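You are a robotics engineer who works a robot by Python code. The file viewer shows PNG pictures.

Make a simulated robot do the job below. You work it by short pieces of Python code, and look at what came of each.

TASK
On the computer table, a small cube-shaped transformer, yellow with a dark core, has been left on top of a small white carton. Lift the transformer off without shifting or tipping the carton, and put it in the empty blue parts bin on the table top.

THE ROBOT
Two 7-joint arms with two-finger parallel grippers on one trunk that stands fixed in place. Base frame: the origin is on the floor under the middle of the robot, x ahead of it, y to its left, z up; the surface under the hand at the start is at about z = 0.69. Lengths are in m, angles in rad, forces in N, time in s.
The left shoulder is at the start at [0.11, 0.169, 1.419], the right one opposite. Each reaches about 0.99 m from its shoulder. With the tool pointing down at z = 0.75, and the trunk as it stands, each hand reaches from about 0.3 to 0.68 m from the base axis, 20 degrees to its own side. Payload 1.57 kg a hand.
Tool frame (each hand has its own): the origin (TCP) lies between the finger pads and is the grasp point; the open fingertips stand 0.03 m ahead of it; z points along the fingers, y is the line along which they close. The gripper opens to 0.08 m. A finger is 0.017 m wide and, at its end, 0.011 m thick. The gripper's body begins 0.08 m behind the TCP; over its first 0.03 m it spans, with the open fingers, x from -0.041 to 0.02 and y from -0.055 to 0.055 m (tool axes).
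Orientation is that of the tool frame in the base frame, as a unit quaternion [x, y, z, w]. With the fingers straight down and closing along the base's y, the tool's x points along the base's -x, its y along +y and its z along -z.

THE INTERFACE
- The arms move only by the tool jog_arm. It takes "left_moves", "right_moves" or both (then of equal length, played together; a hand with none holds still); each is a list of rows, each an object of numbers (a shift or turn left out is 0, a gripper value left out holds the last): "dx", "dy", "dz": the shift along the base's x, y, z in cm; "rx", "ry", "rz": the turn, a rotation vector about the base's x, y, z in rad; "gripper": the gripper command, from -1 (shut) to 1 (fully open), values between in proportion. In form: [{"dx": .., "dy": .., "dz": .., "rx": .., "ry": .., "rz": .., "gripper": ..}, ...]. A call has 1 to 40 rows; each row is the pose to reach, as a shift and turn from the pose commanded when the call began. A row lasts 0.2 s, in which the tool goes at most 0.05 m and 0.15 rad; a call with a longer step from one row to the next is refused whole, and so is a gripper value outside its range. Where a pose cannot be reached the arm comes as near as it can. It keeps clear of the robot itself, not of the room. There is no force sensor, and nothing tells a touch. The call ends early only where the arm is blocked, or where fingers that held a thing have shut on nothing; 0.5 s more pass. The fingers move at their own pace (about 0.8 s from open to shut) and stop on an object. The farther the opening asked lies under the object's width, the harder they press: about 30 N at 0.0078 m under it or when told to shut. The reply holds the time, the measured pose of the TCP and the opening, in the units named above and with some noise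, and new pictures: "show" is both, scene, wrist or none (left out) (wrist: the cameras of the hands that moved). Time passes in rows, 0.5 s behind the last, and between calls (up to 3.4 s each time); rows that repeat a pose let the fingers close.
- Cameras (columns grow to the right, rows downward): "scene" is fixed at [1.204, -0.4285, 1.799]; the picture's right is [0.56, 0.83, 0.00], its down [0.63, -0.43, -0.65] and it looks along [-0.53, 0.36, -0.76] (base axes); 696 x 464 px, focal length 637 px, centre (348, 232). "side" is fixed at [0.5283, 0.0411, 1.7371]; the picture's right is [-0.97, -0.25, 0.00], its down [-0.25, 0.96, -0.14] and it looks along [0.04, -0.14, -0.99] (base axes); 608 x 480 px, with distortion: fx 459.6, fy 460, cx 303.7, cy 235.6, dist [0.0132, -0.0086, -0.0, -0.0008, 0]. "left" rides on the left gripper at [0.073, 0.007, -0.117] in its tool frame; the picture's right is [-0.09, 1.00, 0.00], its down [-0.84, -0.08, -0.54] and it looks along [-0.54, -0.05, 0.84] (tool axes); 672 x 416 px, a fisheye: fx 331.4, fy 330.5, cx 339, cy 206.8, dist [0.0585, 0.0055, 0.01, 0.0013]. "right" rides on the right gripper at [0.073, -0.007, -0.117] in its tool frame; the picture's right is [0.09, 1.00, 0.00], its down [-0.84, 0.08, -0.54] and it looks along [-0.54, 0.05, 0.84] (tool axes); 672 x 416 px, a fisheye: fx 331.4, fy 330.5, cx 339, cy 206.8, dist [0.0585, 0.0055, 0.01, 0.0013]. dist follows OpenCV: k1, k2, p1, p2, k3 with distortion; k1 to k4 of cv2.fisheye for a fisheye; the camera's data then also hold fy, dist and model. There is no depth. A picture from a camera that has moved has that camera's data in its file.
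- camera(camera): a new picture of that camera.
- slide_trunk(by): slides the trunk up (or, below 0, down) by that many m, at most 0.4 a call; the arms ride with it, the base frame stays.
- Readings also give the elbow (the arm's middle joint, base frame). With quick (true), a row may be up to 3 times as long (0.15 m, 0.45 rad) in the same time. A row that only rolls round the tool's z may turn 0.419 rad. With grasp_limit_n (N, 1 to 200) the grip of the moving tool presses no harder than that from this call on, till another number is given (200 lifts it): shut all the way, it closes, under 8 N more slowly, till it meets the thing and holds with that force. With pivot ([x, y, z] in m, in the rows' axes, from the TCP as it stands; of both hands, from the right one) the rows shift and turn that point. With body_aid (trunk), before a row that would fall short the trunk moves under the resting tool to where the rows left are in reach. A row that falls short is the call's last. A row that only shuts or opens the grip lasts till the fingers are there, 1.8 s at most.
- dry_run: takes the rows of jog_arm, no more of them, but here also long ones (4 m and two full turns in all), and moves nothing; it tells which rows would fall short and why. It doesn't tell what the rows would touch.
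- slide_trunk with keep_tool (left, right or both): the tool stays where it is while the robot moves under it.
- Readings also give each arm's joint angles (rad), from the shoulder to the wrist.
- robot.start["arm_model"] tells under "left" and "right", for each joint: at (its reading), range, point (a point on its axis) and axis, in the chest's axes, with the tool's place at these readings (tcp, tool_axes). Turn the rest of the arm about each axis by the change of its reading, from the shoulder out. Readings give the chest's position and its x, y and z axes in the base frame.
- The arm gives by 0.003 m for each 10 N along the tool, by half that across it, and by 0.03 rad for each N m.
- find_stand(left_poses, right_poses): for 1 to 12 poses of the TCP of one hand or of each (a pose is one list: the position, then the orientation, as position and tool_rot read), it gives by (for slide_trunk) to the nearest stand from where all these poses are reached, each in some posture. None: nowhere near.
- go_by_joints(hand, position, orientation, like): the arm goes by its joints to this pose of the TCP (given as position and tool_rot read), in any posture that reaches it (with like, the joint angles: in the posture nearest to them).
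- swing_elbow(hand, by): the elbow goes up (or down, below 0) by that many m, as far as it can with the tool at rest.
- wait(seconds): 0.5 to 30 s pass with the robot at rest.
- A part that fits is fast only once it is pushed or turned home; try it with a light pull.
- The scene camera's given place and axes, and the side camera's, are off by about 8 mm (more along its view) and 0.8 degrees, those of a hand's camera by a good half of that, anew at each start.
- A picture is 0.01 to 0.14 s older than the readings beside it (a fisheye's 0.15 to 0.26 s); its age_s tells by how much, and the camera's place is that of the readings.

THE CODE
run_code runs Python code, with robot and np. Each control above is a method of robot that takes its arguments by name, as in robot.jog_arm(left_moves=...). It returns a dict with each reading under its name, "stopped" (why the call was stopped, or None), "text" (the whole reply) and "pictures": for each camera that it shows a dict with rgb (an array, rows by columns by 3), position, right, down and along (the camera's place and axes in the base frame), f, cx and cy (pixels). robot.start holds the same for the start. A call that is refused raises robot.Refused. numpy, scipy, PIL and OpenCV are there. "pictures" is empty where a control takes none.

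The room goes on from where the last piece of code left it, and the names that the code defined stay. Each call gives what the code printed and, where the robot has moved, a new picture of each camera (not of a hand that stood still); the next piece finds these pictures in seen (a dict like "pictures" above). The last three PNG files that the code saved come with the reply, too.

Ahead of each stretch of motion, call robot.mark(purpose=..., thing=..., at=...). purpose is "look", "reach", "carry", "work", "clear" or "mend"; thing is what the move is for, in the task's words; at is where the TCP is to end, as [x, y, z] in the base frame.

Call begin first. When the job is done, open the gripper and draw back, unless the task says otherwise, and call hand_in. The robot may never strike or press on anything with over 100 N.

Request:
begin()

```text
The code runs in /workdir/runs/start0.
t: 0.0
left_position: [0.6403, 0.314, 1.0675]
left_tool_rot: [0.0, 1.0, 0.0, -0.001]
left_gripper_width: 0.0804
left_joint angles: [1.138, 0.539, -0.578, 0.098, 0.045, -0.66, 0.033]
left_elbow: [0.443, 0.3218, 1.2979]
right_position: [0.6382, -0.3186, 1.1098]
right_tool_rot: [0.0, 1.0, 0.0, -0.002]
right_gripper_width: 0.0801
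right_joint angles: [1.157, 0.623, -0.562, 0.063, 0.286, -0.644, 0.052]
right_elbow: [0.4397, -0.3288, 1.3501]
trunk travel left (down, up): [-0.732, 0.158]
chest position: [0.0044, 0.0002, 1.334]
chest axes: [[1.0, 0.0, -0.0031], [0.0, 1.0, 0.0], [0.0031, 0.0, 1.0]]
at 0 s; pictures: scene, right, left, side
```

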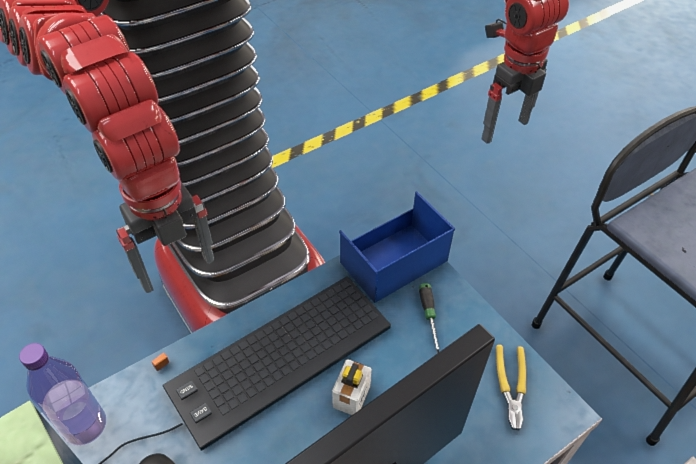

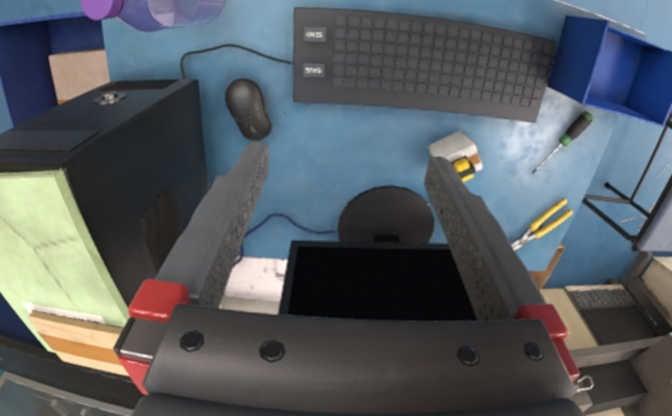

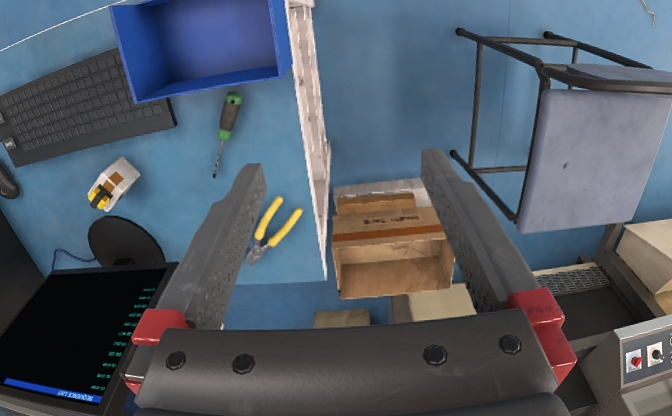

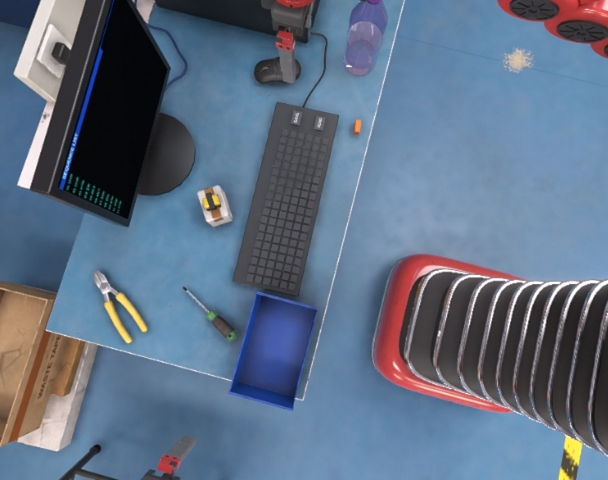

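```python
import cv2
from PIL import Image
S=robot.start
print(S.keys())
P=S['pictures']
for k,p in P.items():
    print(k,{a:(b if a!='rgb' else b.shape) for a,b in p.items()})
def crop(p,x0,y0,x1,y1,s,name):
    im=Image.fromarray(p['rgb']).crop((x0,y0,x1,y1)).resize((int((x1-x0)*s),int((y1-y0)*s)),Image.BICUBIC); im.save(name)
crop(P['scene'],310,340,390,420,10,'a.png')
crop(P['side'],175,165,255,245,10,'b.png')
crop(P['left'],70,140,160,230,9,'c.png')
print(S['arm_model'])
```

```text
dict_keys(['stopped', 'text', 't', 'left_position', 'left_tool_rot', 'left_gripper_width', 'left_joint angles', 'left_elbow', 'right_position', 'right_tool_rot', 'right_gripper_width', 'right_joint angles', 'right_elbow', 'trunk travel left (down, up)', 'chest position', 'chest axes', 'pictures', 'arm_model'])
scene {'position': array([ 1.204 , -0.4285,  1.799 ]), 'right': array([0.5628, 0.8266, 0.    ]), 'down': array([ 0.6311, -0.4297, -0.6458]), 'along': array([-0.5338,  0.3635, -0.7635]), 'f': 637.4, 'cx': 348.0, 'cy': 232.0, 'age_s': 0.028, 'rgb': (464, 696, 3)}
right {'position': array([ 0.5654, -0.327 ,  1.2277]), 'right': array([-0.0914,  0.9959, -0.001 ]), 'down': array([0.8375, 0.0773, 0.541 ]), 'along': array([ 0.5388,  0.0486, -0.8411]), 'f': 331.4, 'cx': 339.0, 'cy': 206.8, 'fy': 330.5, 'dist': array([0.0585, 0.0055, 0.01  , 0.0013]), 'model': 'fisheye', 'age_s': 0.227, 'rgb': (416, 672, 3)}
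left {'position': array([0.5666, 0.3215, 1.1859]), 'right': array([ 0.0911,  0.9959, -0.    ]), 'down': array([ 0.8381, -0.0767,  0.54  ]), 'along': array([ 0.5377, -0.0493, -0.8417]), 'f': 331.4, 'cx': 339.0, 'cy': 206.8, 'fy': 330.5, 'dist': array([0.0585, 0.0055, 0.01  , 0.0013]), 'model': 'fisheye', 'age_s': 0.209, 'rgb': (416, 672, 3)}
side {'position': array([0.5283, 0.0411, 1.7371]), 'right': array([-0.967 , -0.2549,  0.    ]), 'down': array([-0.2523,  0.9569, -0.144 ]), 'along': array([ 0.0367, -0.1393, -0.9896]), 'f': 459.6, 'cx': 303.7, 'cy': 235.6, 'fy': 460.0, 'dist': array([ 0.0132, -0.0086, -0.    , -0.0008,  0.    ]), 'model': 'radial', 'age_s': 0.043, 'rgb': (480, 608, 3)}
{'left': {'at': [1.13813, 0.53896, -0.57701, 0.09861, 0.04573, -0.66061, 0.03403], 'range': [[-2.46091, 2.46091], [-0.41888, 0.64577], [-0.62832, 0.62832], [-0.29671, 0.64577], [-2.86234, 2.86234], [-0.68068, 0.68068], [-3.00197, 3.00197]], 'point': [[0.1055, 0.1694, 0.0859], [0.1397, 0.2423, -0.0757], [0.2125, 0.3251, -0.0706], [0.4381, 0.32, -0.032], [0.4908, 0.3182, -0.0088], [0.632, 0.3135, -0.046], [0.6323, 0.3135, -0.106]], 'axis': [[-0.0031, 0.0, 1.0], [2.7235, -1.258, 0.0086], [-0.0448, -0.0832, 1.9978], [-0.0614, -3.996, -0.1679], [-0.9144, 0.031, -0.4037], [-0.1014, -2.9983, -0.0006], [-0.0047, 0.0, 1.0]], 'slides': [False, False, False, False, False, False, False], 'tcp': [0.633, 0.3135, -0.261], 'tool_axes': [[-1.0, -0.0002, -0.0047], [-0.0002, 1.0, 0.0], [0.0047, 0.0, -1.0]]}, 'right': {'at': [1.15646, 0.62238, -0.56112, 0.06213, 0.28554, -0.64472, 0.05288], 'range': [[-2.46091, 2.46091], [-0.41888, 0.64577], [-0.62832, 0.62832], [-0.29671, 0.64577], [-2.86234, 2.86234], [-0.68068, 0.68068], [-3.00197, 3.00197]], 'point': [[0.1055, -0.1693, 0.0859], [0.1415, -0.25, -0.0642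], [0.2104, -0.3307, -0.0329], [0.4346, -0.3289, 0.0171], [0.4882, -0.326, 0.0379], [0.6292, -0.3186, -0.004], [0.6295, -0.3186, -0.0639]], 'axis': [[0.0031, 0.0, -1.0], [-2.7462, -1.2076, -0.0086], [0.241, -0.5346, -1.9121], [-0.203, -3.8539, 1.0518], [0.9314, 0.0493, 0.3606], [0.1584, -2.9958, 0.0008], [0.0053, 0.0, -1.0]], 'slides': [False, False, False, False, False, False, False], 'tcp': [0.6303, -0.3186, -0.2189], 'tool_axes': [[-1.0, 0.0, -0.0053], [0.0, 1.0, 0.0], [0.0053, 0.0, -1.0]]}}
at 0 s; pictures: a.png, b.png, c.png
```

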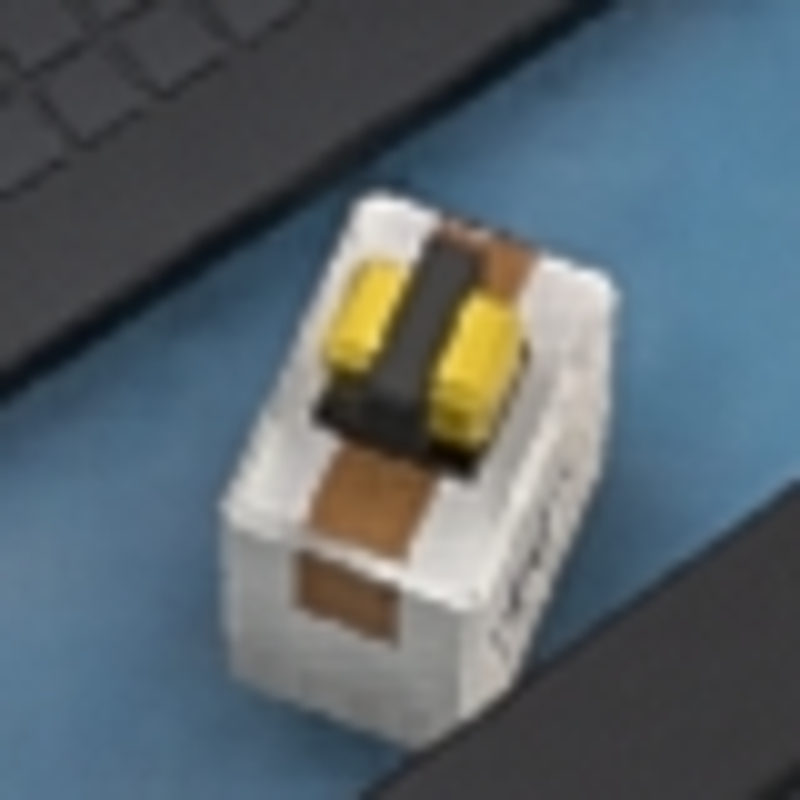

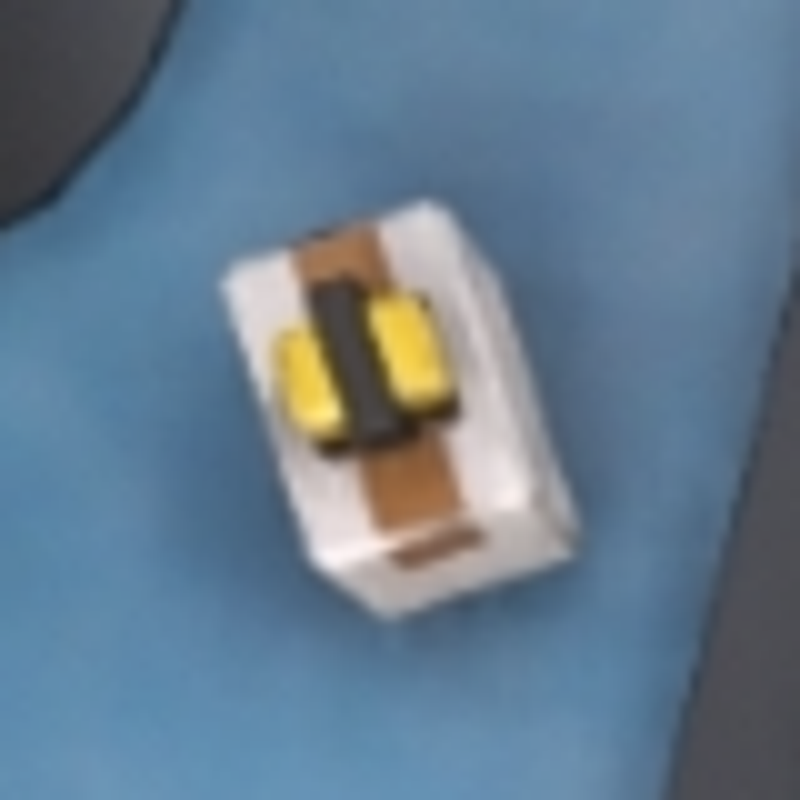

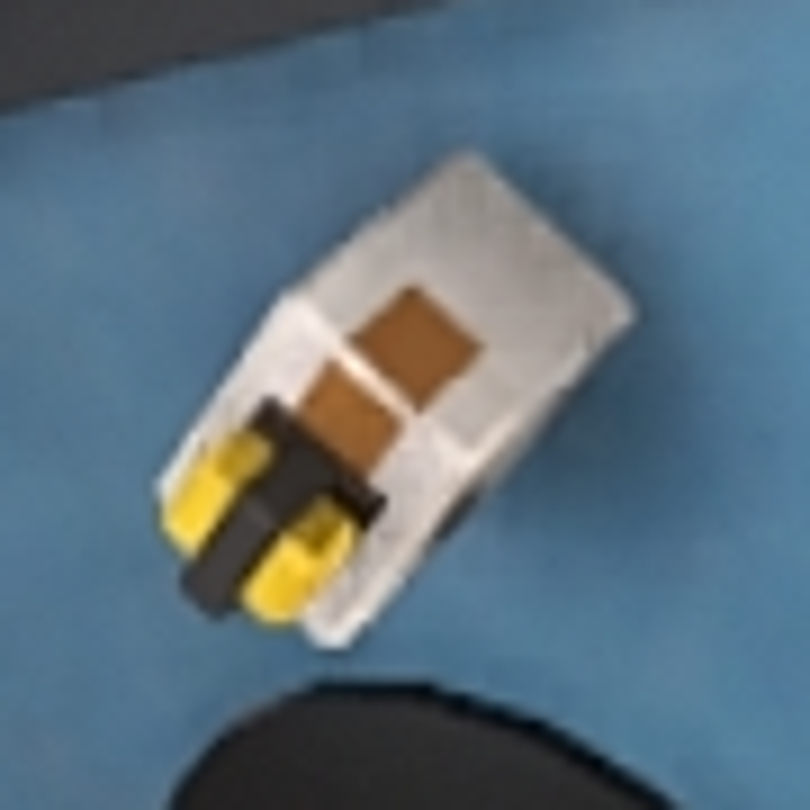

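```python
from scipy.spatial.transform import Rotation as Rot
def ray(p,u,v):
    fx=p['f'];fy=p.get('fy',fx)
    K=np.array([[fx,0,p['cx']],[0,fy,p['cy']],[0,0,1.]])
    pt=np.array([[[u,v]]],float)
    if p.get('model')=='fisheye':
        x,y=cv2.fisheye.undistortPoints(pt,K,np.array(p['dist'],float))[0,0]
    elif 'dist' in p:
        x,y=cv2.undistortPoints(pt,K,np.array(p['dist'],float))[0,0]
    else: x,y=(u-p['cx'])/fx,(v-p['cy'])/fy
    d=x*np.array(p['right'])+y*np.array(p['down'])+np.array(p['along'])
    return np.array(p['position']),d/np.linalg.norm(d)
def proj(p,X):
    X=np.atleast_2d(np.array(X,float))-np.array(p['position'])
    C=np.stack([X@np.array(p['right']),X@np.array(p['down']),X@np.array(p['along'])],1)
    fx=p['f'];fy=p.get('fy',fx)
    K=np.array([[fx,0,p['cx']],[0,fy,p['cy']],[0,0,1.]])
    if p.get('model')=='fisheye':
        return cv2.fisheye.projectPoints(C[None],np.zeros(3),np.zeros(3),K,np.array(p['dist'],float))[0][0]
    return cv2.projectPoints(C,np.zeros(3),np.zeros(3),K,np.array(p.get('dist',np.zeros(5)),float))[0][:,0]
def tri(obs):
    A=np.zeros((3,3));b=np.zeros(3);R=[]
    for p,u,v in obs:
        o,d=ray(p,u,v);M=np.eye(3)-np.outer(d,d);A+=M;b+=M@o;R.append((o,M))
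    X=np.linalg.solve(A,b)
    return X,[round(float(np.linalg.norm(M@(X-o))),4) for o,M in R]
def onz(p,u,v,z):
    o,d=ray(p,u,v);return o+d*(z-o[2])/d[2]
np.set_printoptions(precision=4,suppress=True)
sc,sd,L,R_=P['scene'],P['side'],P['left'],P['right']
fa=lambda x,y:(sc,310+x/10-.5,340+y/10-.5)
fb=lambda x,y:(sd,175+x/10-.5,165+y/10-.5)
fc=lambda x,y:(L,70+x/9-.5,140+y/9-.5)
print('core top',tri([fa(425,320),fb(352,358),fc(230,555)]))
print('core top',tri([fa(425,320),fb(352,358)]))
# carton top corners
print(tri([fa(222,505),fb(435,200)]))
print(tri([fa(480,605),fb(222,275),fc(158,495)]))
print(tri([fa(620,280),fb(315,565),fc(468,470)]))
print(tri([fa(370,190),fb(530,495),fc(288,295)]))
print(tri([fa(480,605),fb(222,275),fc(335,650)]))
print('bottom',tri([fb(390,618),fc(637,315)]),tri([fb(578,550),fc(470,150)]))
crop(sc,330,180,470,310,6,'a.png')
crop(sd,215,280,335,420,6,'b.png')
crop(R_,415,120,495,200,10,'c.png')
```

```text
core top (array([ 0.7723, -0.1156,  0.7829]), [0.0095, 0.0032, 0.0072])
core top (array([ 0.7704, -0.1184,  0.7917]), [0.0052, 0.0052])
(array([ 0.7693, -0.1606,  0.767 ]), [0.0053, 0.0053])
(array([ 0.7966, -0.1369,  0.7594]), [0.0072, 0.0186, 0.025])
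(array([ 0.7738, -0.0739,  0.7568]), [0.0092, 0.0033, 0.0069])
(array([ 0.7334, -0.1007,  0.7553]), [0.0098, 0.0034, 0.0075])
(array([ 0.8114, -0.1303,  0.7551]), [0.0098, 0.0039, 0.0073])
bottom (array([ 0.7793, -0.0743,  0.6813]), [0.0034, 0.0034]) (array([ 0.7399, -0.1018,  0.6791]), [0.0014, 0.0014])
at 0 s; pictures: a.png, b.png, c.png
```

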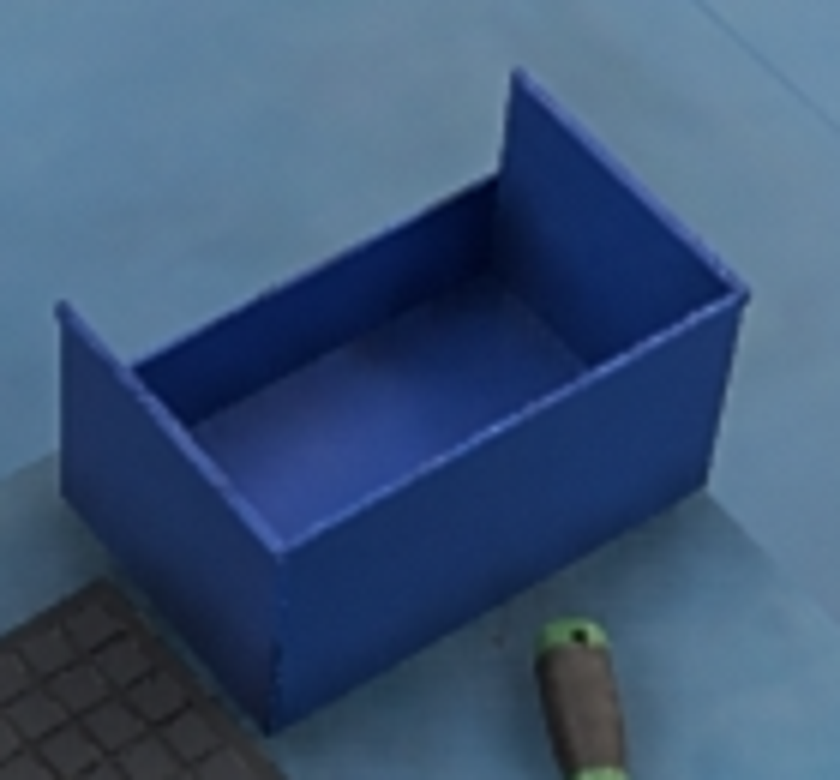

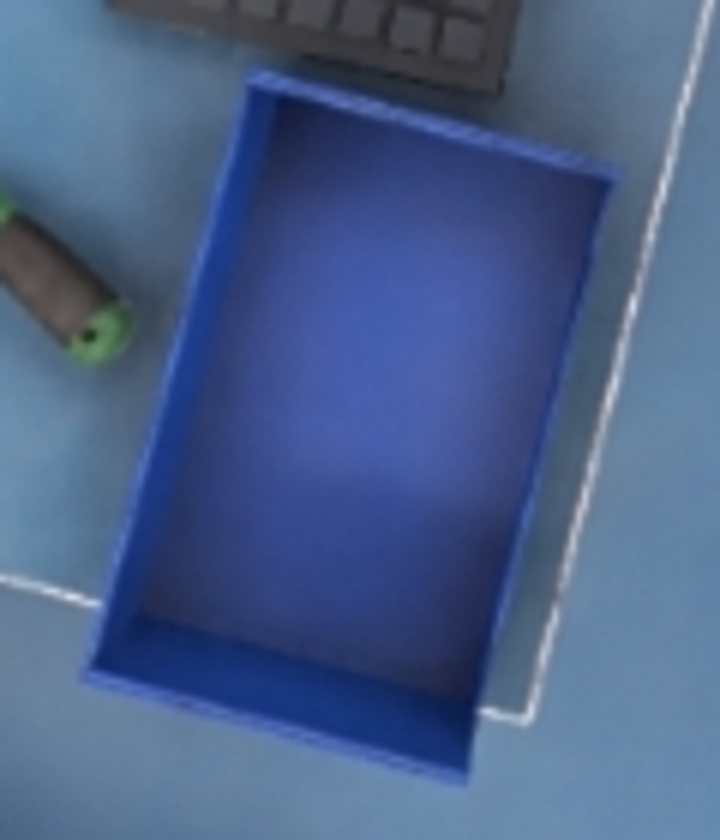

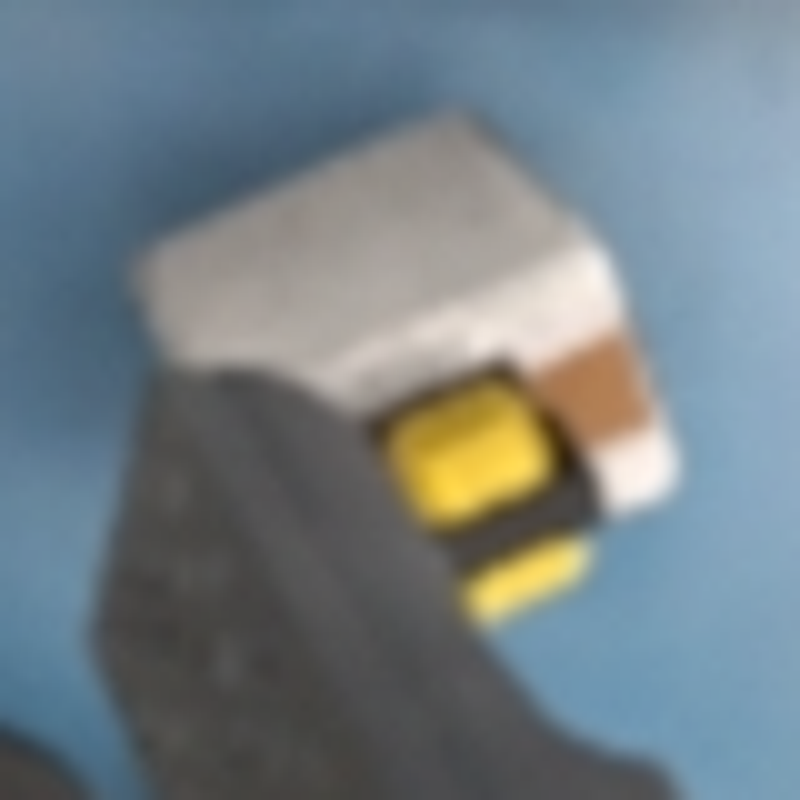

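```python
crop(sc,130,170,610,464,3,'a.png')
crop(sd,0,0,400,420,3,'b.png')
crop(R_,200,0,672,330,3,'c.png')
```

```text
at 0 s; pictures: a.png, b.png, c.png
```

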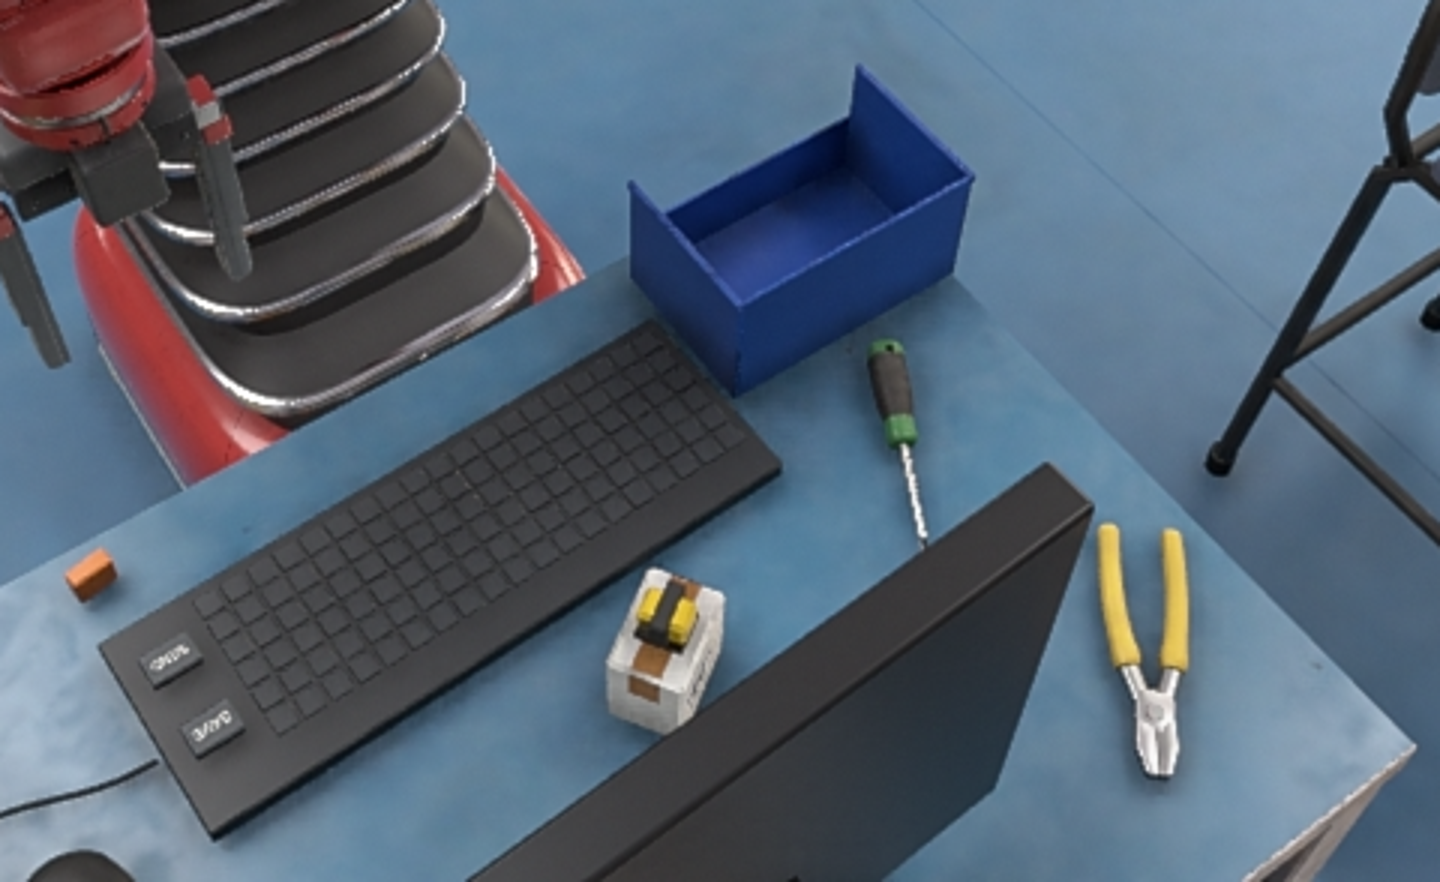

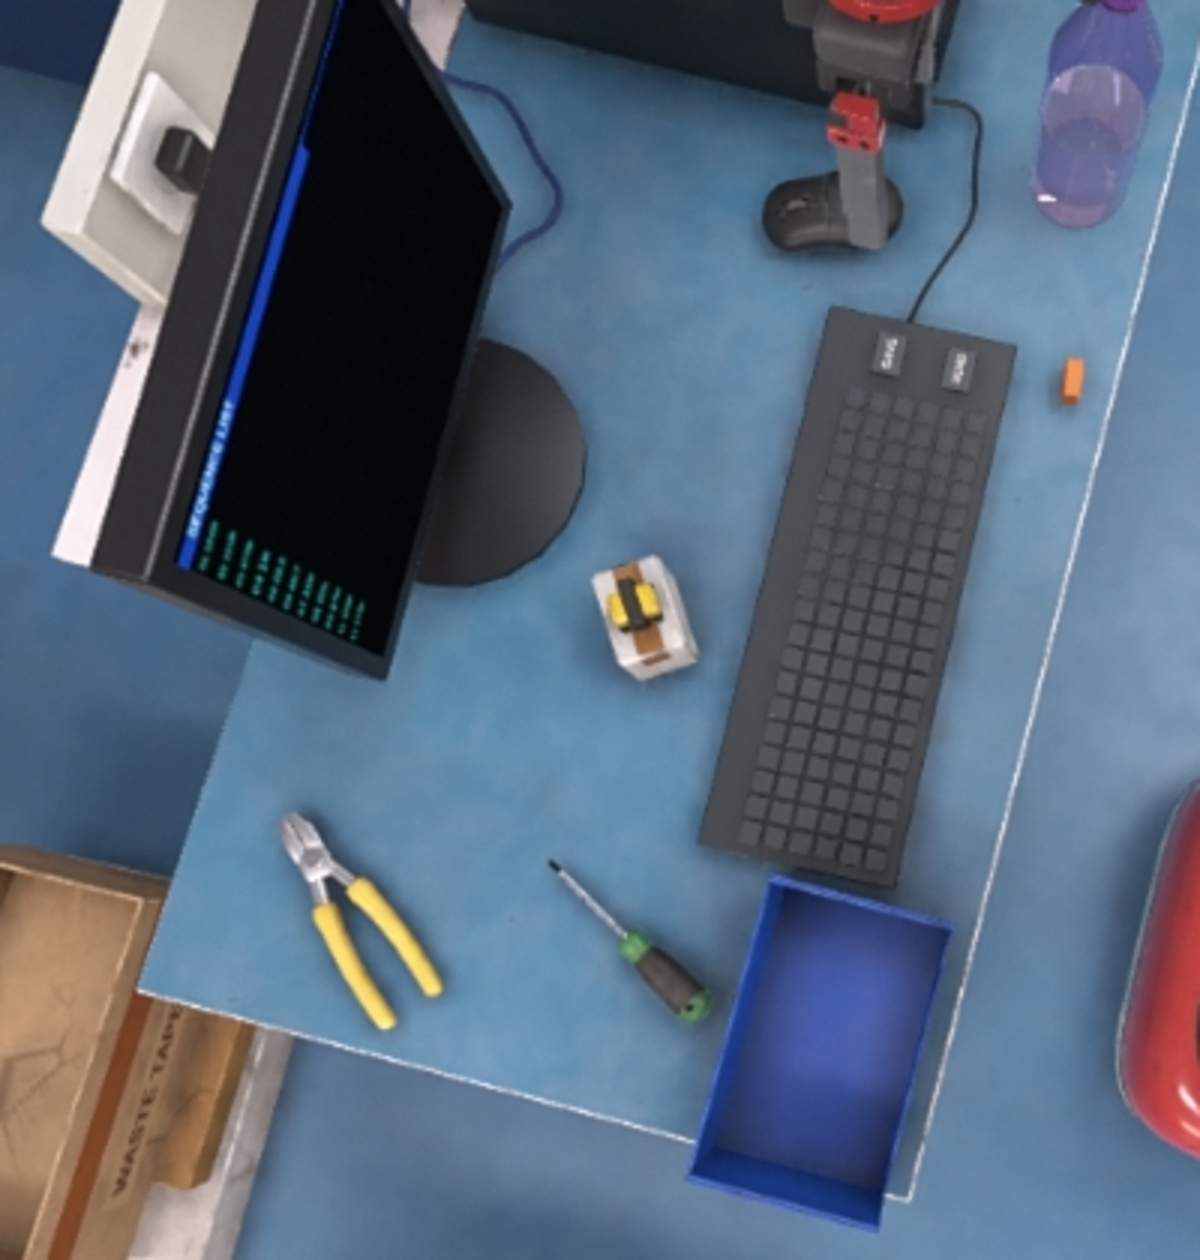

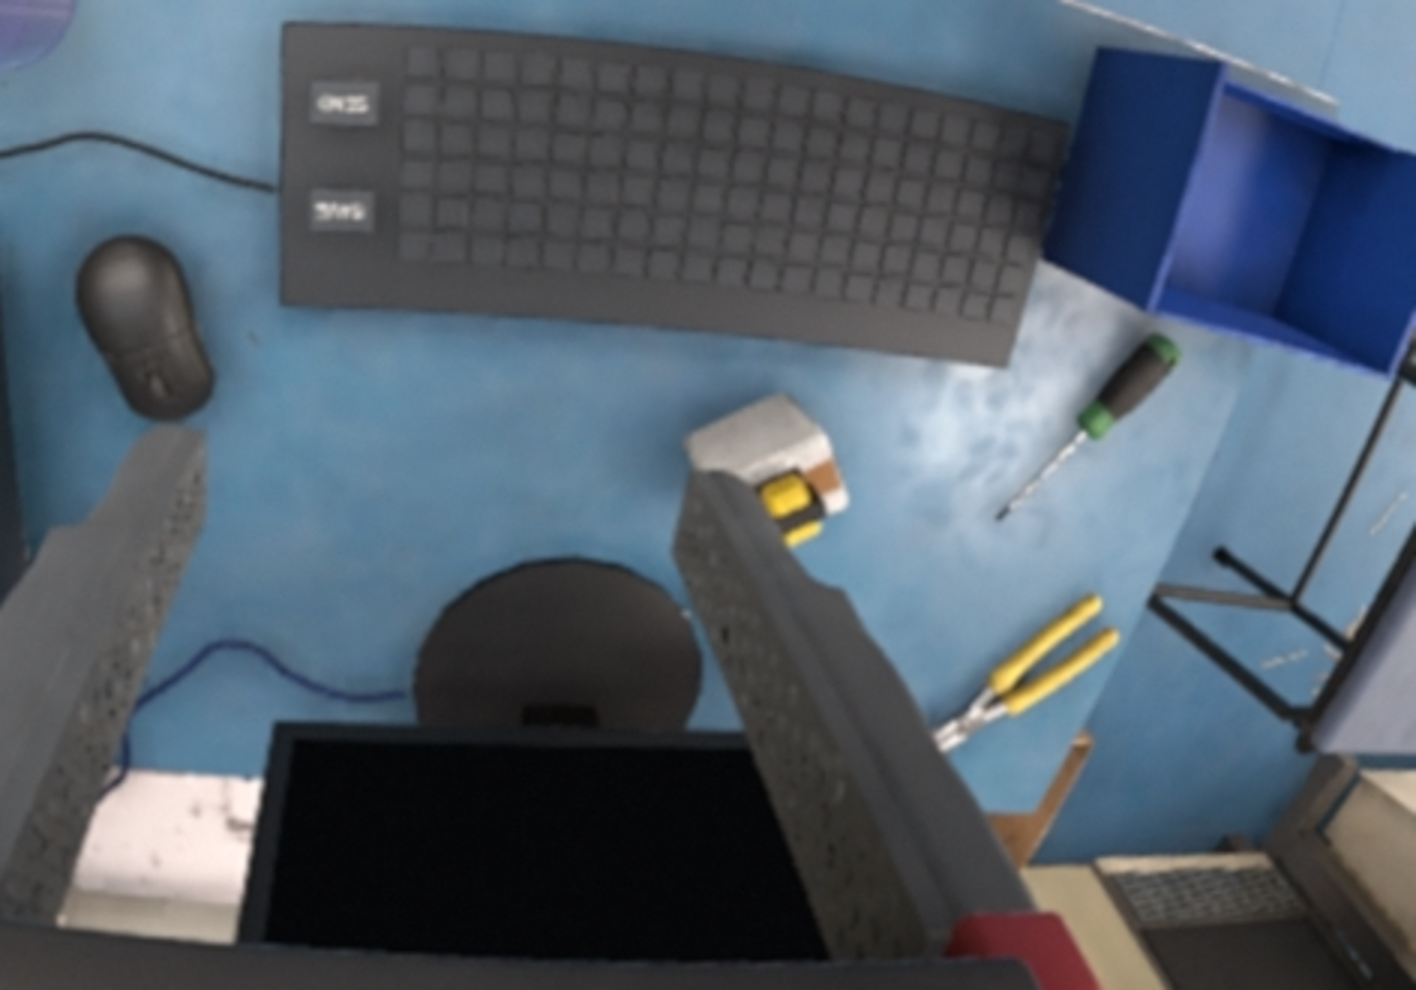

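```python
crop(L,0,0,360,416,3,'d.png')
```

```text
at 0 s; pictures: d.png
```

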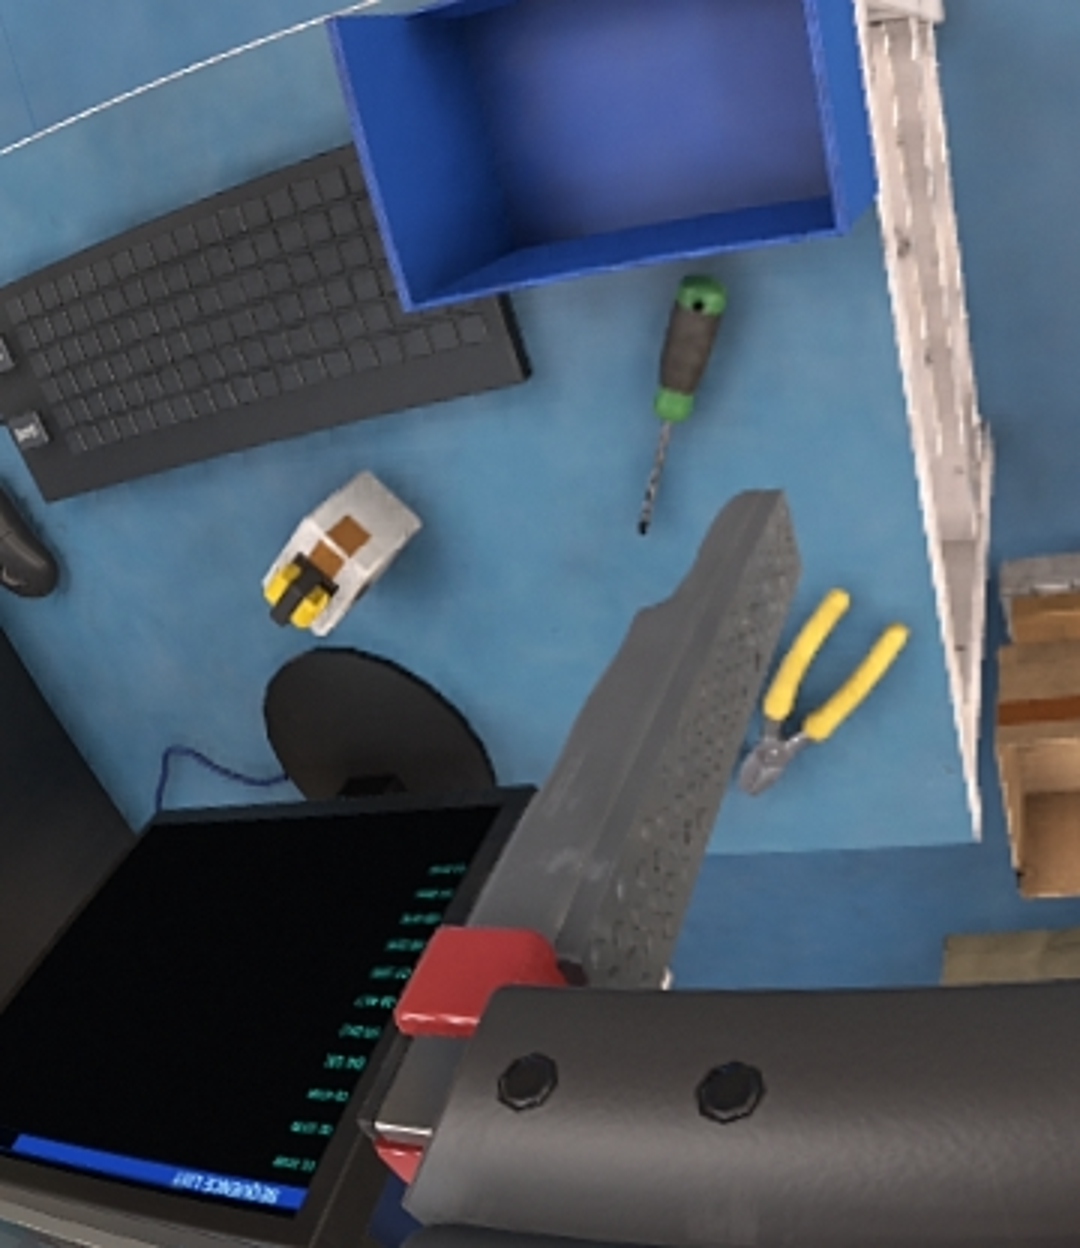

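```python
from scipy.optimize import least_squares
A=lambda x,y:('scene',130+x/3-.5,170+y/3-.5)
B=lambda x,y:('side',x/3-.5,y/3-.5)
C=lambda x,y:('right',200+x/3-.5,y/3-.5)
D=lambda x,y:('left',x/3-.5,y/3-.5)
a=lambda x,y:('scene',)+fa(x,y)[1:]
b=lambda x,y:('side',)+fb(x,y)[1:]
d=lambda x,y:('left',)+fc(x,y)[1:]
c=lambda x,y:('right',415+x/10-.5,120+y/10-.5)
pts={
'kb1':[A(99,646),B(1017,346),C(284,23)],
'kb2':[A(213,833),B(831,306),C(279,303),D(48,502)],
'kb3':[A(780,464),B(699,843),C(1007,366),D(523,379)],
'kb4':[A(651,318),B(895,885),C(1066,122)],
'send':[A(170,659),B(959,369),C(344,103)],
'save':[A(212,727),B(888,354),C(341,211),D(28,430)],
'bin_near_r':[A(631,184),B(954,926),C(1224,61),D(329,18)],
'bin_far_r':[A(741,307),B(771,875),C(1150,310),D(406,310)],
'bin_far_l':[A(974,177),B(687,1180),C(1392,378),D(846,233)],
'bin_near_l':[A(860,65),B(878,1231)],
'sd_tip':[B(550,862),C(998,519),D(643,533)],
'sd_hole':[A(890,348),B(690,1009),D(698,305)],
'pl1':[A(1108,527),B(435,993),C(1098,600),D(841,594)],
'pl2':[A(1172,532),B(388,1026),C(1115,635),D(903,629)],
'tcorner':[A(1415,746),B(139,991),D(977,840)],
'tcorner2':[B(911,1199),C(1338,104)],
'mon_bl':[B(386,680),D(538,787)],
'mon_br':[B(512,205),C(275,722),D(157,812)],
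'mon_tl_front':[A(1047,462),B(146,579)],
'mon_tl_back':[A(1093,507),B(91,570)],
'orange':[A(91,570),B(1073,379)],
'core':[a(425,320),b(352,358),d(230,555)],
'c1':[a(222,505),b(435,200)],
'c2':[a(480,605),b(222,275),d(335,650)],
'c3':[a(620,280),b(315,565),d(468,470),c(685,485)],
'c4':[a(370,190),b(530,495),d(288,295),c(598,240)],
'cb3':[b(390,618),d(637,315)],
'cb4':[b(578,550),d(470,150),c(460,105)],
'cb1':[a(230,678),c(130,265)],
}
def adj(p,x):
    q=dict(p);Rm=Rot.from_rotvec(x[3:6])
    q['position']=np.array(p['position'])+x[:3]
    for k in('right','down','along'):q[k]=Rm.apply(p[k])
    return q
cams=['scene','side','left','right']
names=list(pts)
X0=np.array([tri([(P[k],u,v) for k,u,v in pts[n]])[0] for n in names])
sig={'scene':(.006,.009),'side':(.006,.009),'left':(.003,.006),'right':(.003,.006)}
def res(x):
    Q={k:adj(P[k],x[6*i:6*i+6]) for i,k in enumerate(cams)}
    X=x[24:].reshape(-1,3);r=[]
    for i,k in enumerate(cams):
        r+=list(x[6*i:6*i+3]/sig[k][0])+list(x[6*i+3:6*i+6]/sig[k][1])
    for n,Xi in zip(names,X):
        for k,u,v in pts[n]: r+=list((proj(Q[k],Xi)[0]-[u,v])/0.6)
    return np.array(r)
s=least_squares(res,np.r_[np.zeros(24),X0.ravel()],loss='soft_l1')
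print(s.x[:24].reshape(4,6),np.sqrt(np.mean(s.fun**2)))
Q={k:adj(P[k],s.x[6*i:6*i+6]) for i,k in enumerate(cams)}
XX=dict(zip(names,s.x[24:].reshape(-1,3)))
for n in names: print(n,XX[n],[np.round(np.linalg.norm(proj(Q[k],XX[n])[0]-[u,v]),1) for k,u,v in pts[n]])
```

```text
[[ 0.006   0.0012  0.0002  0.0064 -0.0035 -0.0016]
 [-0.0011  0.0009 -0.0149  0.0021 -0.0019 -0.0019]
 [-0.0031 -0.0001  0.0004 -0.001   0.001  -0.0014]
 [ 0.0015 -0.0004  0.001  -0.0001 -0.0006 -0.006 ]] 0.48047632363464954
kb1 [ 0.5609 -0.3953  0.6994] [np.float64(0.1), np.float64(0.3), np.float64(0.2)]
kb2 [ 0.7088 -0.3903  0.6988] [np.float64(0.7), np.float64(0.3), np.float64(0.8), np.float64(0.3)]
kb3 [0.6933 0.0379 0.6989] [np.float64(0.5), np.float64(0.5), np.float64(0.3), np.float64(0.3)]
kb4 [0.5459 0.0308 0.7012] [np.float64(0.8), np.float64(0.2), np.float64(0.5)]
send [ 0.5991 -0.3625  0.7084] [np.float64(0.3), np.float64(0.2), np.float64(0.3)]
save [ 0.6541 -0.3606  0.708 ] [np.float64(0.4), np.float64(0.2), np.float64(0.4), np.float64(0.5)]
bin_near_r [0.4987 0.0473 0.7945] [np.float64(0.3), np.float64(0.5), np.float64(0.1), np.float64(0.3)]
bin_far_r [0.6267 0.0467 0.7956] [np.float64(0.6), np.float64(0.4), np.float64(0.3), np.float64(0.0)]
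bin_far_l [0.6267 0.2478 0.796 ] [np.float64(0.7), np.float64(0.3), np.float64(0.5), np.float64(0.4)]
bin_near_l [0.4988 0.2474 0.7958] [np.float64(0.1), np.float64(0.1)]
sd_tip [0.7989 0.0786 0.6891] [np.float64(0.2), np.float64(0.0), np.float64(0.1)]
sd_hole [0.6659 0.1524 0.7114] [np.float64(0.2), np.float64(0.3), np.float64(0.1)]
pl1 [0.8503 0.1903 0.6922] [np.float64(0.1), np.float64(0.8), np.float64(0.1), np.float64(0.4)]
pl2 [0.8774 0.2223 0.6924] [np.float64(0.4), np.float64(0.2), np.float64(0.4), np.float64(0.3)]
tcorner [1.0663 0.2456 0.6828] [np.float64(0.5), np.float64(0.1), np.float64(0.5)]
tcorner2 [0.4788 0.2447 0.6847] [np.float64(0.4), np.float64(0.3)]
mon_bl [ 0.9328 -0.0166  0.7547] [np.float64(0.7), np.float64(0.5)]
mon_br [ 0.9485 -0.3824  0.7585] [np.float64(0.3), np.float64(0.2), np.float64(0.2)]
mon_tl_front [ 0.9307 -0.0164  1.0633] [np.float64(0.0), np.float64(0.0)]
mon_tl_back [ 0.959  -0.0141  1.0616] [np.float64(0.1), np.float64(0.1)]
orange [ 0.5118 -0.3782  0.7048] [np.float64(0.0), np.float64(0.0)]
core [ 0.7726 -0.111   0.7814] [np.float64(0.0), np.float64(0.1), np.float64(0.1)]
c1 [ 0.7715 -0.1532  0.7558] [np.float64(0.2), np.float64(0.2)]
c2 [ 0.8117 -0.1257  0.7533] [np.float64(0.1), np.float64(0.2), np.float64(0.1)]
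c3 [ 0.7741 -0.0694  0.755 ] [np.float64(0.4), np.float64(0.2), np.float64(0.2), np.float64(0.4)]
c4 [ 0.7337 -0.0962  0.7534] [np.float64(0.4), np.float64(0.4), np.float64(0.1), np.float64(0.4)]
cb3 [ 0.7745 -0.0692  0.6889] [np.float64(1.4), np.float64(0.6)]
cb4 [ 0.735  -0.097   0.6858] [np.float64(0.3), np.float64(0.1), np.float64(0.1)]
cb1 [ 0.7722 -0.1526  0.6869] [np.float64(0.3), np.float64(0.4)]
at 0 s; pictures: none, as the robot has not moved
```

```python
def bz(f,x,y,z):
    k,u,v=f(x,y);return onz(Q[k],u,v,z)
for nm,f,cs in(('side',b,[(308,287),(355,275),(400,428),(350,442)]),('scene',a,[(432,232),(482,250),(420,402),(366,385)])):
    W=np.array([bz(f,*p_,0.7814) for p_ in cs]);print(nm,W,W.mean(0))
    e=(W[2]+W[3]-W[0]-W[1])/2;print(np.linalg.norm(e),np.degrees(np.arctan2(e[1],e[0])))
print(bz(b,283,385,.772),bz(b,447,340,.772))
R0=Rot.from_quat([0,1,0,0])
def quat(yaw,pitch=0): return (Rot.from_euler('z',yaw,degrees=True)*Rot.from_euler('y',pitch,degrees=True)*R0).as_quat()
G=np.array([0.7726,-0.111,0.79])
poses=[list(G)+list(quat(31)),list(G+[0,0,.09])+list(quat(31)),[0.563,0.135,0.87]+list(quat(31)),[0.563,0.135,0.723]+list(quat(31))]
poses=[[float(v) for v in p] for p in poses]
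print(robot.find_stand(right_poses=poses)['text'])
print(robot.find_stand(left_poses=poses)['text'])
```

```text
side [[ 0.7858 -0.1231  0.7814]
 [ 0.777  -0.1281  0.7814]
 [ 0.7588 -0.0991  0.7814]
 [ 0.768  -0.0936  0.7814]] [ 0.7724 -0.111   0.7814]
0.03434800298106331 121.62230409223672
scene [[ 0.7591 -0.1001  0.7814]
 [ 0.7671 -0.0948  0.7814]
 [ 0.7853 -0.1207  0.7814]
 [ 0.7773 -0.1267  0.7814]] [ 0.7722 -0.1106  0.7814]
0.03194589332268255 -55.297265883430725
[ 0.7875 -0.1031  0.772 ] [ 0.7568 -0.1212  0.772 ]
by: None
by: None
at 0 s; pictures: scene, side
```

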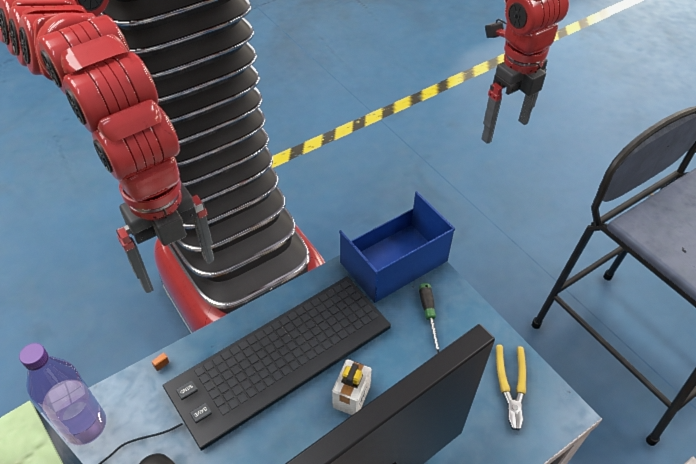

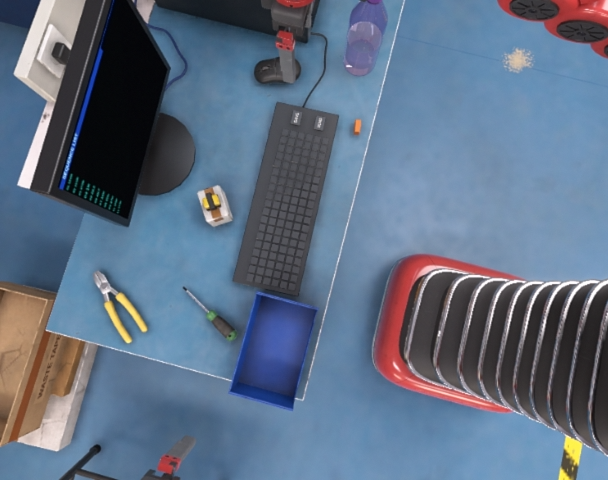

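```python
def fs(hand,ps):
    ps=[[float(v) for v in p] for p in ps]
    return robot.find_stand(**{hand+'_poses':ps}).get('by')
for hand in('right','left'):
    for pitch in(0,-10,-20,-30):
        print(hand,pitch,[fs(hand,[list(X)+list(quat(y,pitch))]) for X,y in((G,32),(G+[0,0,.08],32),([0.563,0.135,0.87],32),([0.563,0.135,0.723],32),([0.563,0.135,0.723],0))])
```

```text
right 0 [None, None, -0.1, -0.2, -0.2]
right -10 [None, None, 0.0, -0.2, -0.2]
right -20 [-0.3, -0.2, 0.0, -0.1, -0.2]
right -30 [-0.2, -0.2, 0.0, -0.1, -0.1]
left 0 [None, None, 0.0, -0.1, -0.1]
left -10 [None, None, 0.0, -0.1, -0.1]
left -20 [None, None, 0.0, -0.1, -0.1]
left -30 [None, None, 0.0, -0.1, 0.0]
at 0 s; pictures: scene, side
```

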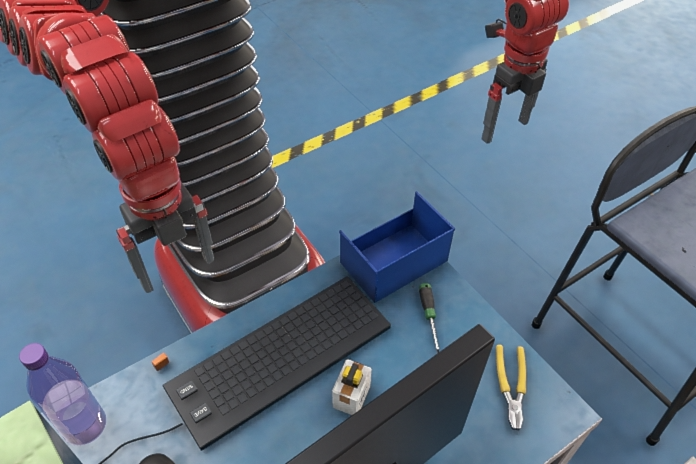

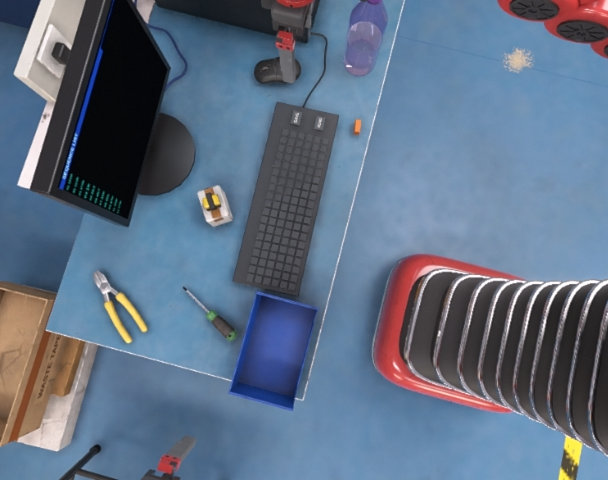

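```python
AM=S['arm_model']
def fk(hand,q,chest):
    m=AM[hand];Rc=np.eye(3);t=np.zeros(3);J=[]
    for i in range(7):
        p=np.array(m['point'][i]);Ri=Rot.from_rotvec(np.array(m['axis'][i])*(q[i]-m['at'][i])).as_matrix()
        J.append(Rc@p+t)
        t=t+Rc@(p-Ri@p);Rc=Rc@Ri
    CA=np.array(S['chest axes']).T
    return chest+CA@(Rc@np.array(m['tcp'])+t),CA@Rc@np.array(m['tool_axes']).T,np.array([chest+CA@j for j in J])
ch0=np.array(S['chest position'])
q0=np.array(S['right_joint angles'])
print(fk('right',q0,ch0))
def ik(hand,X,qt,chest,qi):
    lo,hi=np.array(AM[hand]['range']).T
    Rt=Rot.from_quat(qt)
    def r(q):
        p,Rm,_=fk(hand,q,chest)
        return np.r_[(p-X)*100,(Rot.from_matrix(Rm)*Rt.inv()).as_rotvec()*30,0.05*((q-(lo+hi)/2)/((hi-lo)/2))**3,0.02*(q-qi)]
    s=least_squares(r,np.clip(qi,lo+1e-3,hi-1e-3),bounds=(lo,hi))
    return s.x,np.linalg.norm(s.fun[:3])/100,np.linalg.norm(s.fun[3:6])/30
for dz in(-.15,-.2,-.25,-.3):
    for pitch in(-15,-20,-25,-30):
        qt=quat(32,pitch);z=Rot.from_quat(qt).apply([0,0,1])
        X=np.array([.7724,-.111,.768])-0.02*z
        q,e,er=ik('right',X,qt,ch0+[0,0,dz],q0)
        print(dz,pitch,q,round(e,4),round(er,3))
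```

```text
(array([ 0.6352, -0.318 ,  1.1141]), array([[-1.    , -0.0031,  0.008 ],
       [-0.0031,  1.    , -0.0015],
       [-0.008 , -0.0016, -1.    ]]), array([[ 0.1102, -0.1691,  1.4196],
       [ 0.1457, -0.2498,  1.2694],
       [ 0.2146, -0.3305,  1.3006],
       [ 0.4389, -0.3284,  1.35  ],
       [ 0.4925, -0.3253,  1.3708],
       [ 0.6335, -0.3177,  1.329 ],
       [ 0.634 , -0.3177,  1.2691]]))
-0.15 -15 [ 0.1206  0.4228 -0.0705  0.1348  0.0933 -0.5266 -0.537 ] 0.0026 0.006
-0.15 -20 [ 0.3824  0.4367 -0.2503  0.0812  0.0336 -0.4509 -0.4762] 0.0 0.0
-0.15 -25 [ 0.5227  0.4372 -0.3363  0.0546  0.0294 -0.3963 -0.4626] 0.0 0.0
-0.15 -30 [ 0.5998  0.4422 -0.3732  0.0232  0.0732 -0.3365 -0.4908] 0.0 0.0
-0.2 -15 [ 0.2687  0.4767 -0.1821  0.086   0.068  -0.5163 -0.4655] 0.0 0.0
-0.2 -20 [ 0.4741  0.4793 -0.3192  0.0628  0.059  -0.4644 -0.4122] 0.0 0.0
-0.2 -25 [ 0.5872  0.4846 -0.3856  0.0362  0.0868 -0.409  -0.407 ] 0.0 0.0
-0.2 -30 [ 0.6495  0.4946 -0.4135  0.0023  0.1527 -0.3462 -0.4439] 0.0 0.0
-0.25 -15 [ 0.3309  0.5161 -0.226   0.0739  0.1004 -0.5359 -0.4228] 0.0 0.0
-0.25 -20 [ 0.5244  0.5165 -0.3533  0.0632  0.1134 -0.4939 -0.3701] 0.0 0.0
-0.25 -25 [ 0.642   0.5223 -0.423   0.0424  0.1489 -0.4426 -0.3607] 0.0 0.0
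-0.25 -30 [ 0.706   0.5371 -0.4528  0.0066  0.2264 -0.3777 -0.3962] 0.0 0.0
-0.3 -15 [ 0.3306  0.55   -0.2209  0.0746  0.1466 -0.567  -0.4078] 0.0 0.0
-0.3 -20 [ 0.5441  0.5479 -0.3608  0.0767  0.1735 -0.5343 -0.3397] 0.0 0.0
-0.3 -25 [ 0.6854  0.5465 -0.4478  0.0733  0.1948 -0.4971 -0.3126] 0.0 0.0
-0.3 -30 [ 0.7801  0.558  -0.4988  0.0488  0.2531 -0.4409 -0.3209] 0.0 0.0
at 0 s; pictures: none, as the robot has not moved
```

```python
def row(p0,r0,p,r,g=None):
    dp=(np.array(p)-p0)*100;rv=(Rot.from_quat(r)*Rot.from_quat(r0).inv()).as_rotvec()
    o=dict(dx=dp[0],dy=dp[1],dz=dp[2],rx=rv[0],ry=rv[1],rz=rv[2])
    if g is not None:o['gripper']=g
    return {k:float(v) for k,v in o.items()}
qg=quat(32,-25);zg=Rot.from_quat(qg).apply([0,0,1])
GP=np.array([.7724,-.111,.770])-0.021*zg
PRE=GP-0.03*zg+[0,0,.035]
qb=quat(10,-25);zb=Rot.from_quat(qb).apply([0,0,1])
BP=np.array([.572,.14,.770-.754+.689])-0.021*zb
print(GP,PRE,BP)
p0=np.array(S['right_position']);r0=S['right_tool_rot'];up=np.array([0,0,.2])
way=[(PRE,qg),(GP,qg),(GP+[0,0,.05],qg),(GP+[-.03,.03,.09],qg),(BP*[1,1,0]+[0,0,.875],qb),(BP,qb),(BP*[1,1,0]+[-.03,0,.88],qb)]
print(robot.dry_run(right_moves=[row(p0,r0,p+up,r) for p,r in way])['text'])
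q=q0
for p,r in way:
    q,e,er=ik('right',p,r,ch0-up,q);print(q,round(e,4),fk('right',q,ch0-up)[2][[3,5]].ravel())
# low front wall of the bin
print(tri([(Q['scene'],)+A(848,116)[1:],(Q['side'],)+B(884,1197)[1:]]))
for z in(.72,.73,.74,.75):print(z,bz(A,848,116,z))
```

```text
[ 0.7649 -0.1157  0.789 ] [ 0.7541 -0.1224  0.8512] [0.5633 0.1385 0.724 ]
every row is in reach
[ 0.7104  0.5498 -0.4603  0.0232  0.2104 -0.4331 -0.3507] 0.0 [ 0.4995 -0.2233  1.1098  0.6771 -0.1705  1.046 ]
[ 0.5638  0.4973 -0.3673  0.0199  0.1211 -0.3964 -0.4222] 0.0 [ 0.517  -0.2086  1.0688  0.6879 -0.1638  0.9838]
[ 0.6191  0.5357 -0.4049  0.025   0.1842 -0.4293 -0.3775] 0.0 [ 0.5102 -0.2131  1.1003  0.6879 -0.1638  1.0338]
[ 0.6737  0.6152 -0.4784 -0.0277  0.3505 -0.4003 -0.303 ] 0.0 [ 0.4895 -0.1934  1.1545  0.6579 -0.1338  1.0738]
[ 0.1988  0.6458 -0.6283 -0.0428  0.0334 -0.4358  0.9028] 0.0396 [0.4001 0.0257 1.1527 0.5128 0.1556 1.0585]
[-0.1206  0.5307 -0.5097 -0.2176 -0.6751 -0.186   1.5203] 0.0 [0.3945 0.0925 1.0955 0.4738 0.1227 0.9188]
[-0.892   0.6458  0.0818 -0.2967 -0.7734 -0.158   1.2103] 0.0417 [0.3604 0.1307 1.2082 0.4484 0.1395 1.0333]
(array([0.5003, 0.2376, 0.7478]), [0.0024, 0.0024])
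0.72 [0.4827 0.2574 0.72  ]
0.73 [0.4894 0.2511 0.73  ]
0.74 [0.4962 0.2448 0.74  ]
0.75 [0.5029 0.2384 0.75  ]
at 0 s; pictures: scene, side
```

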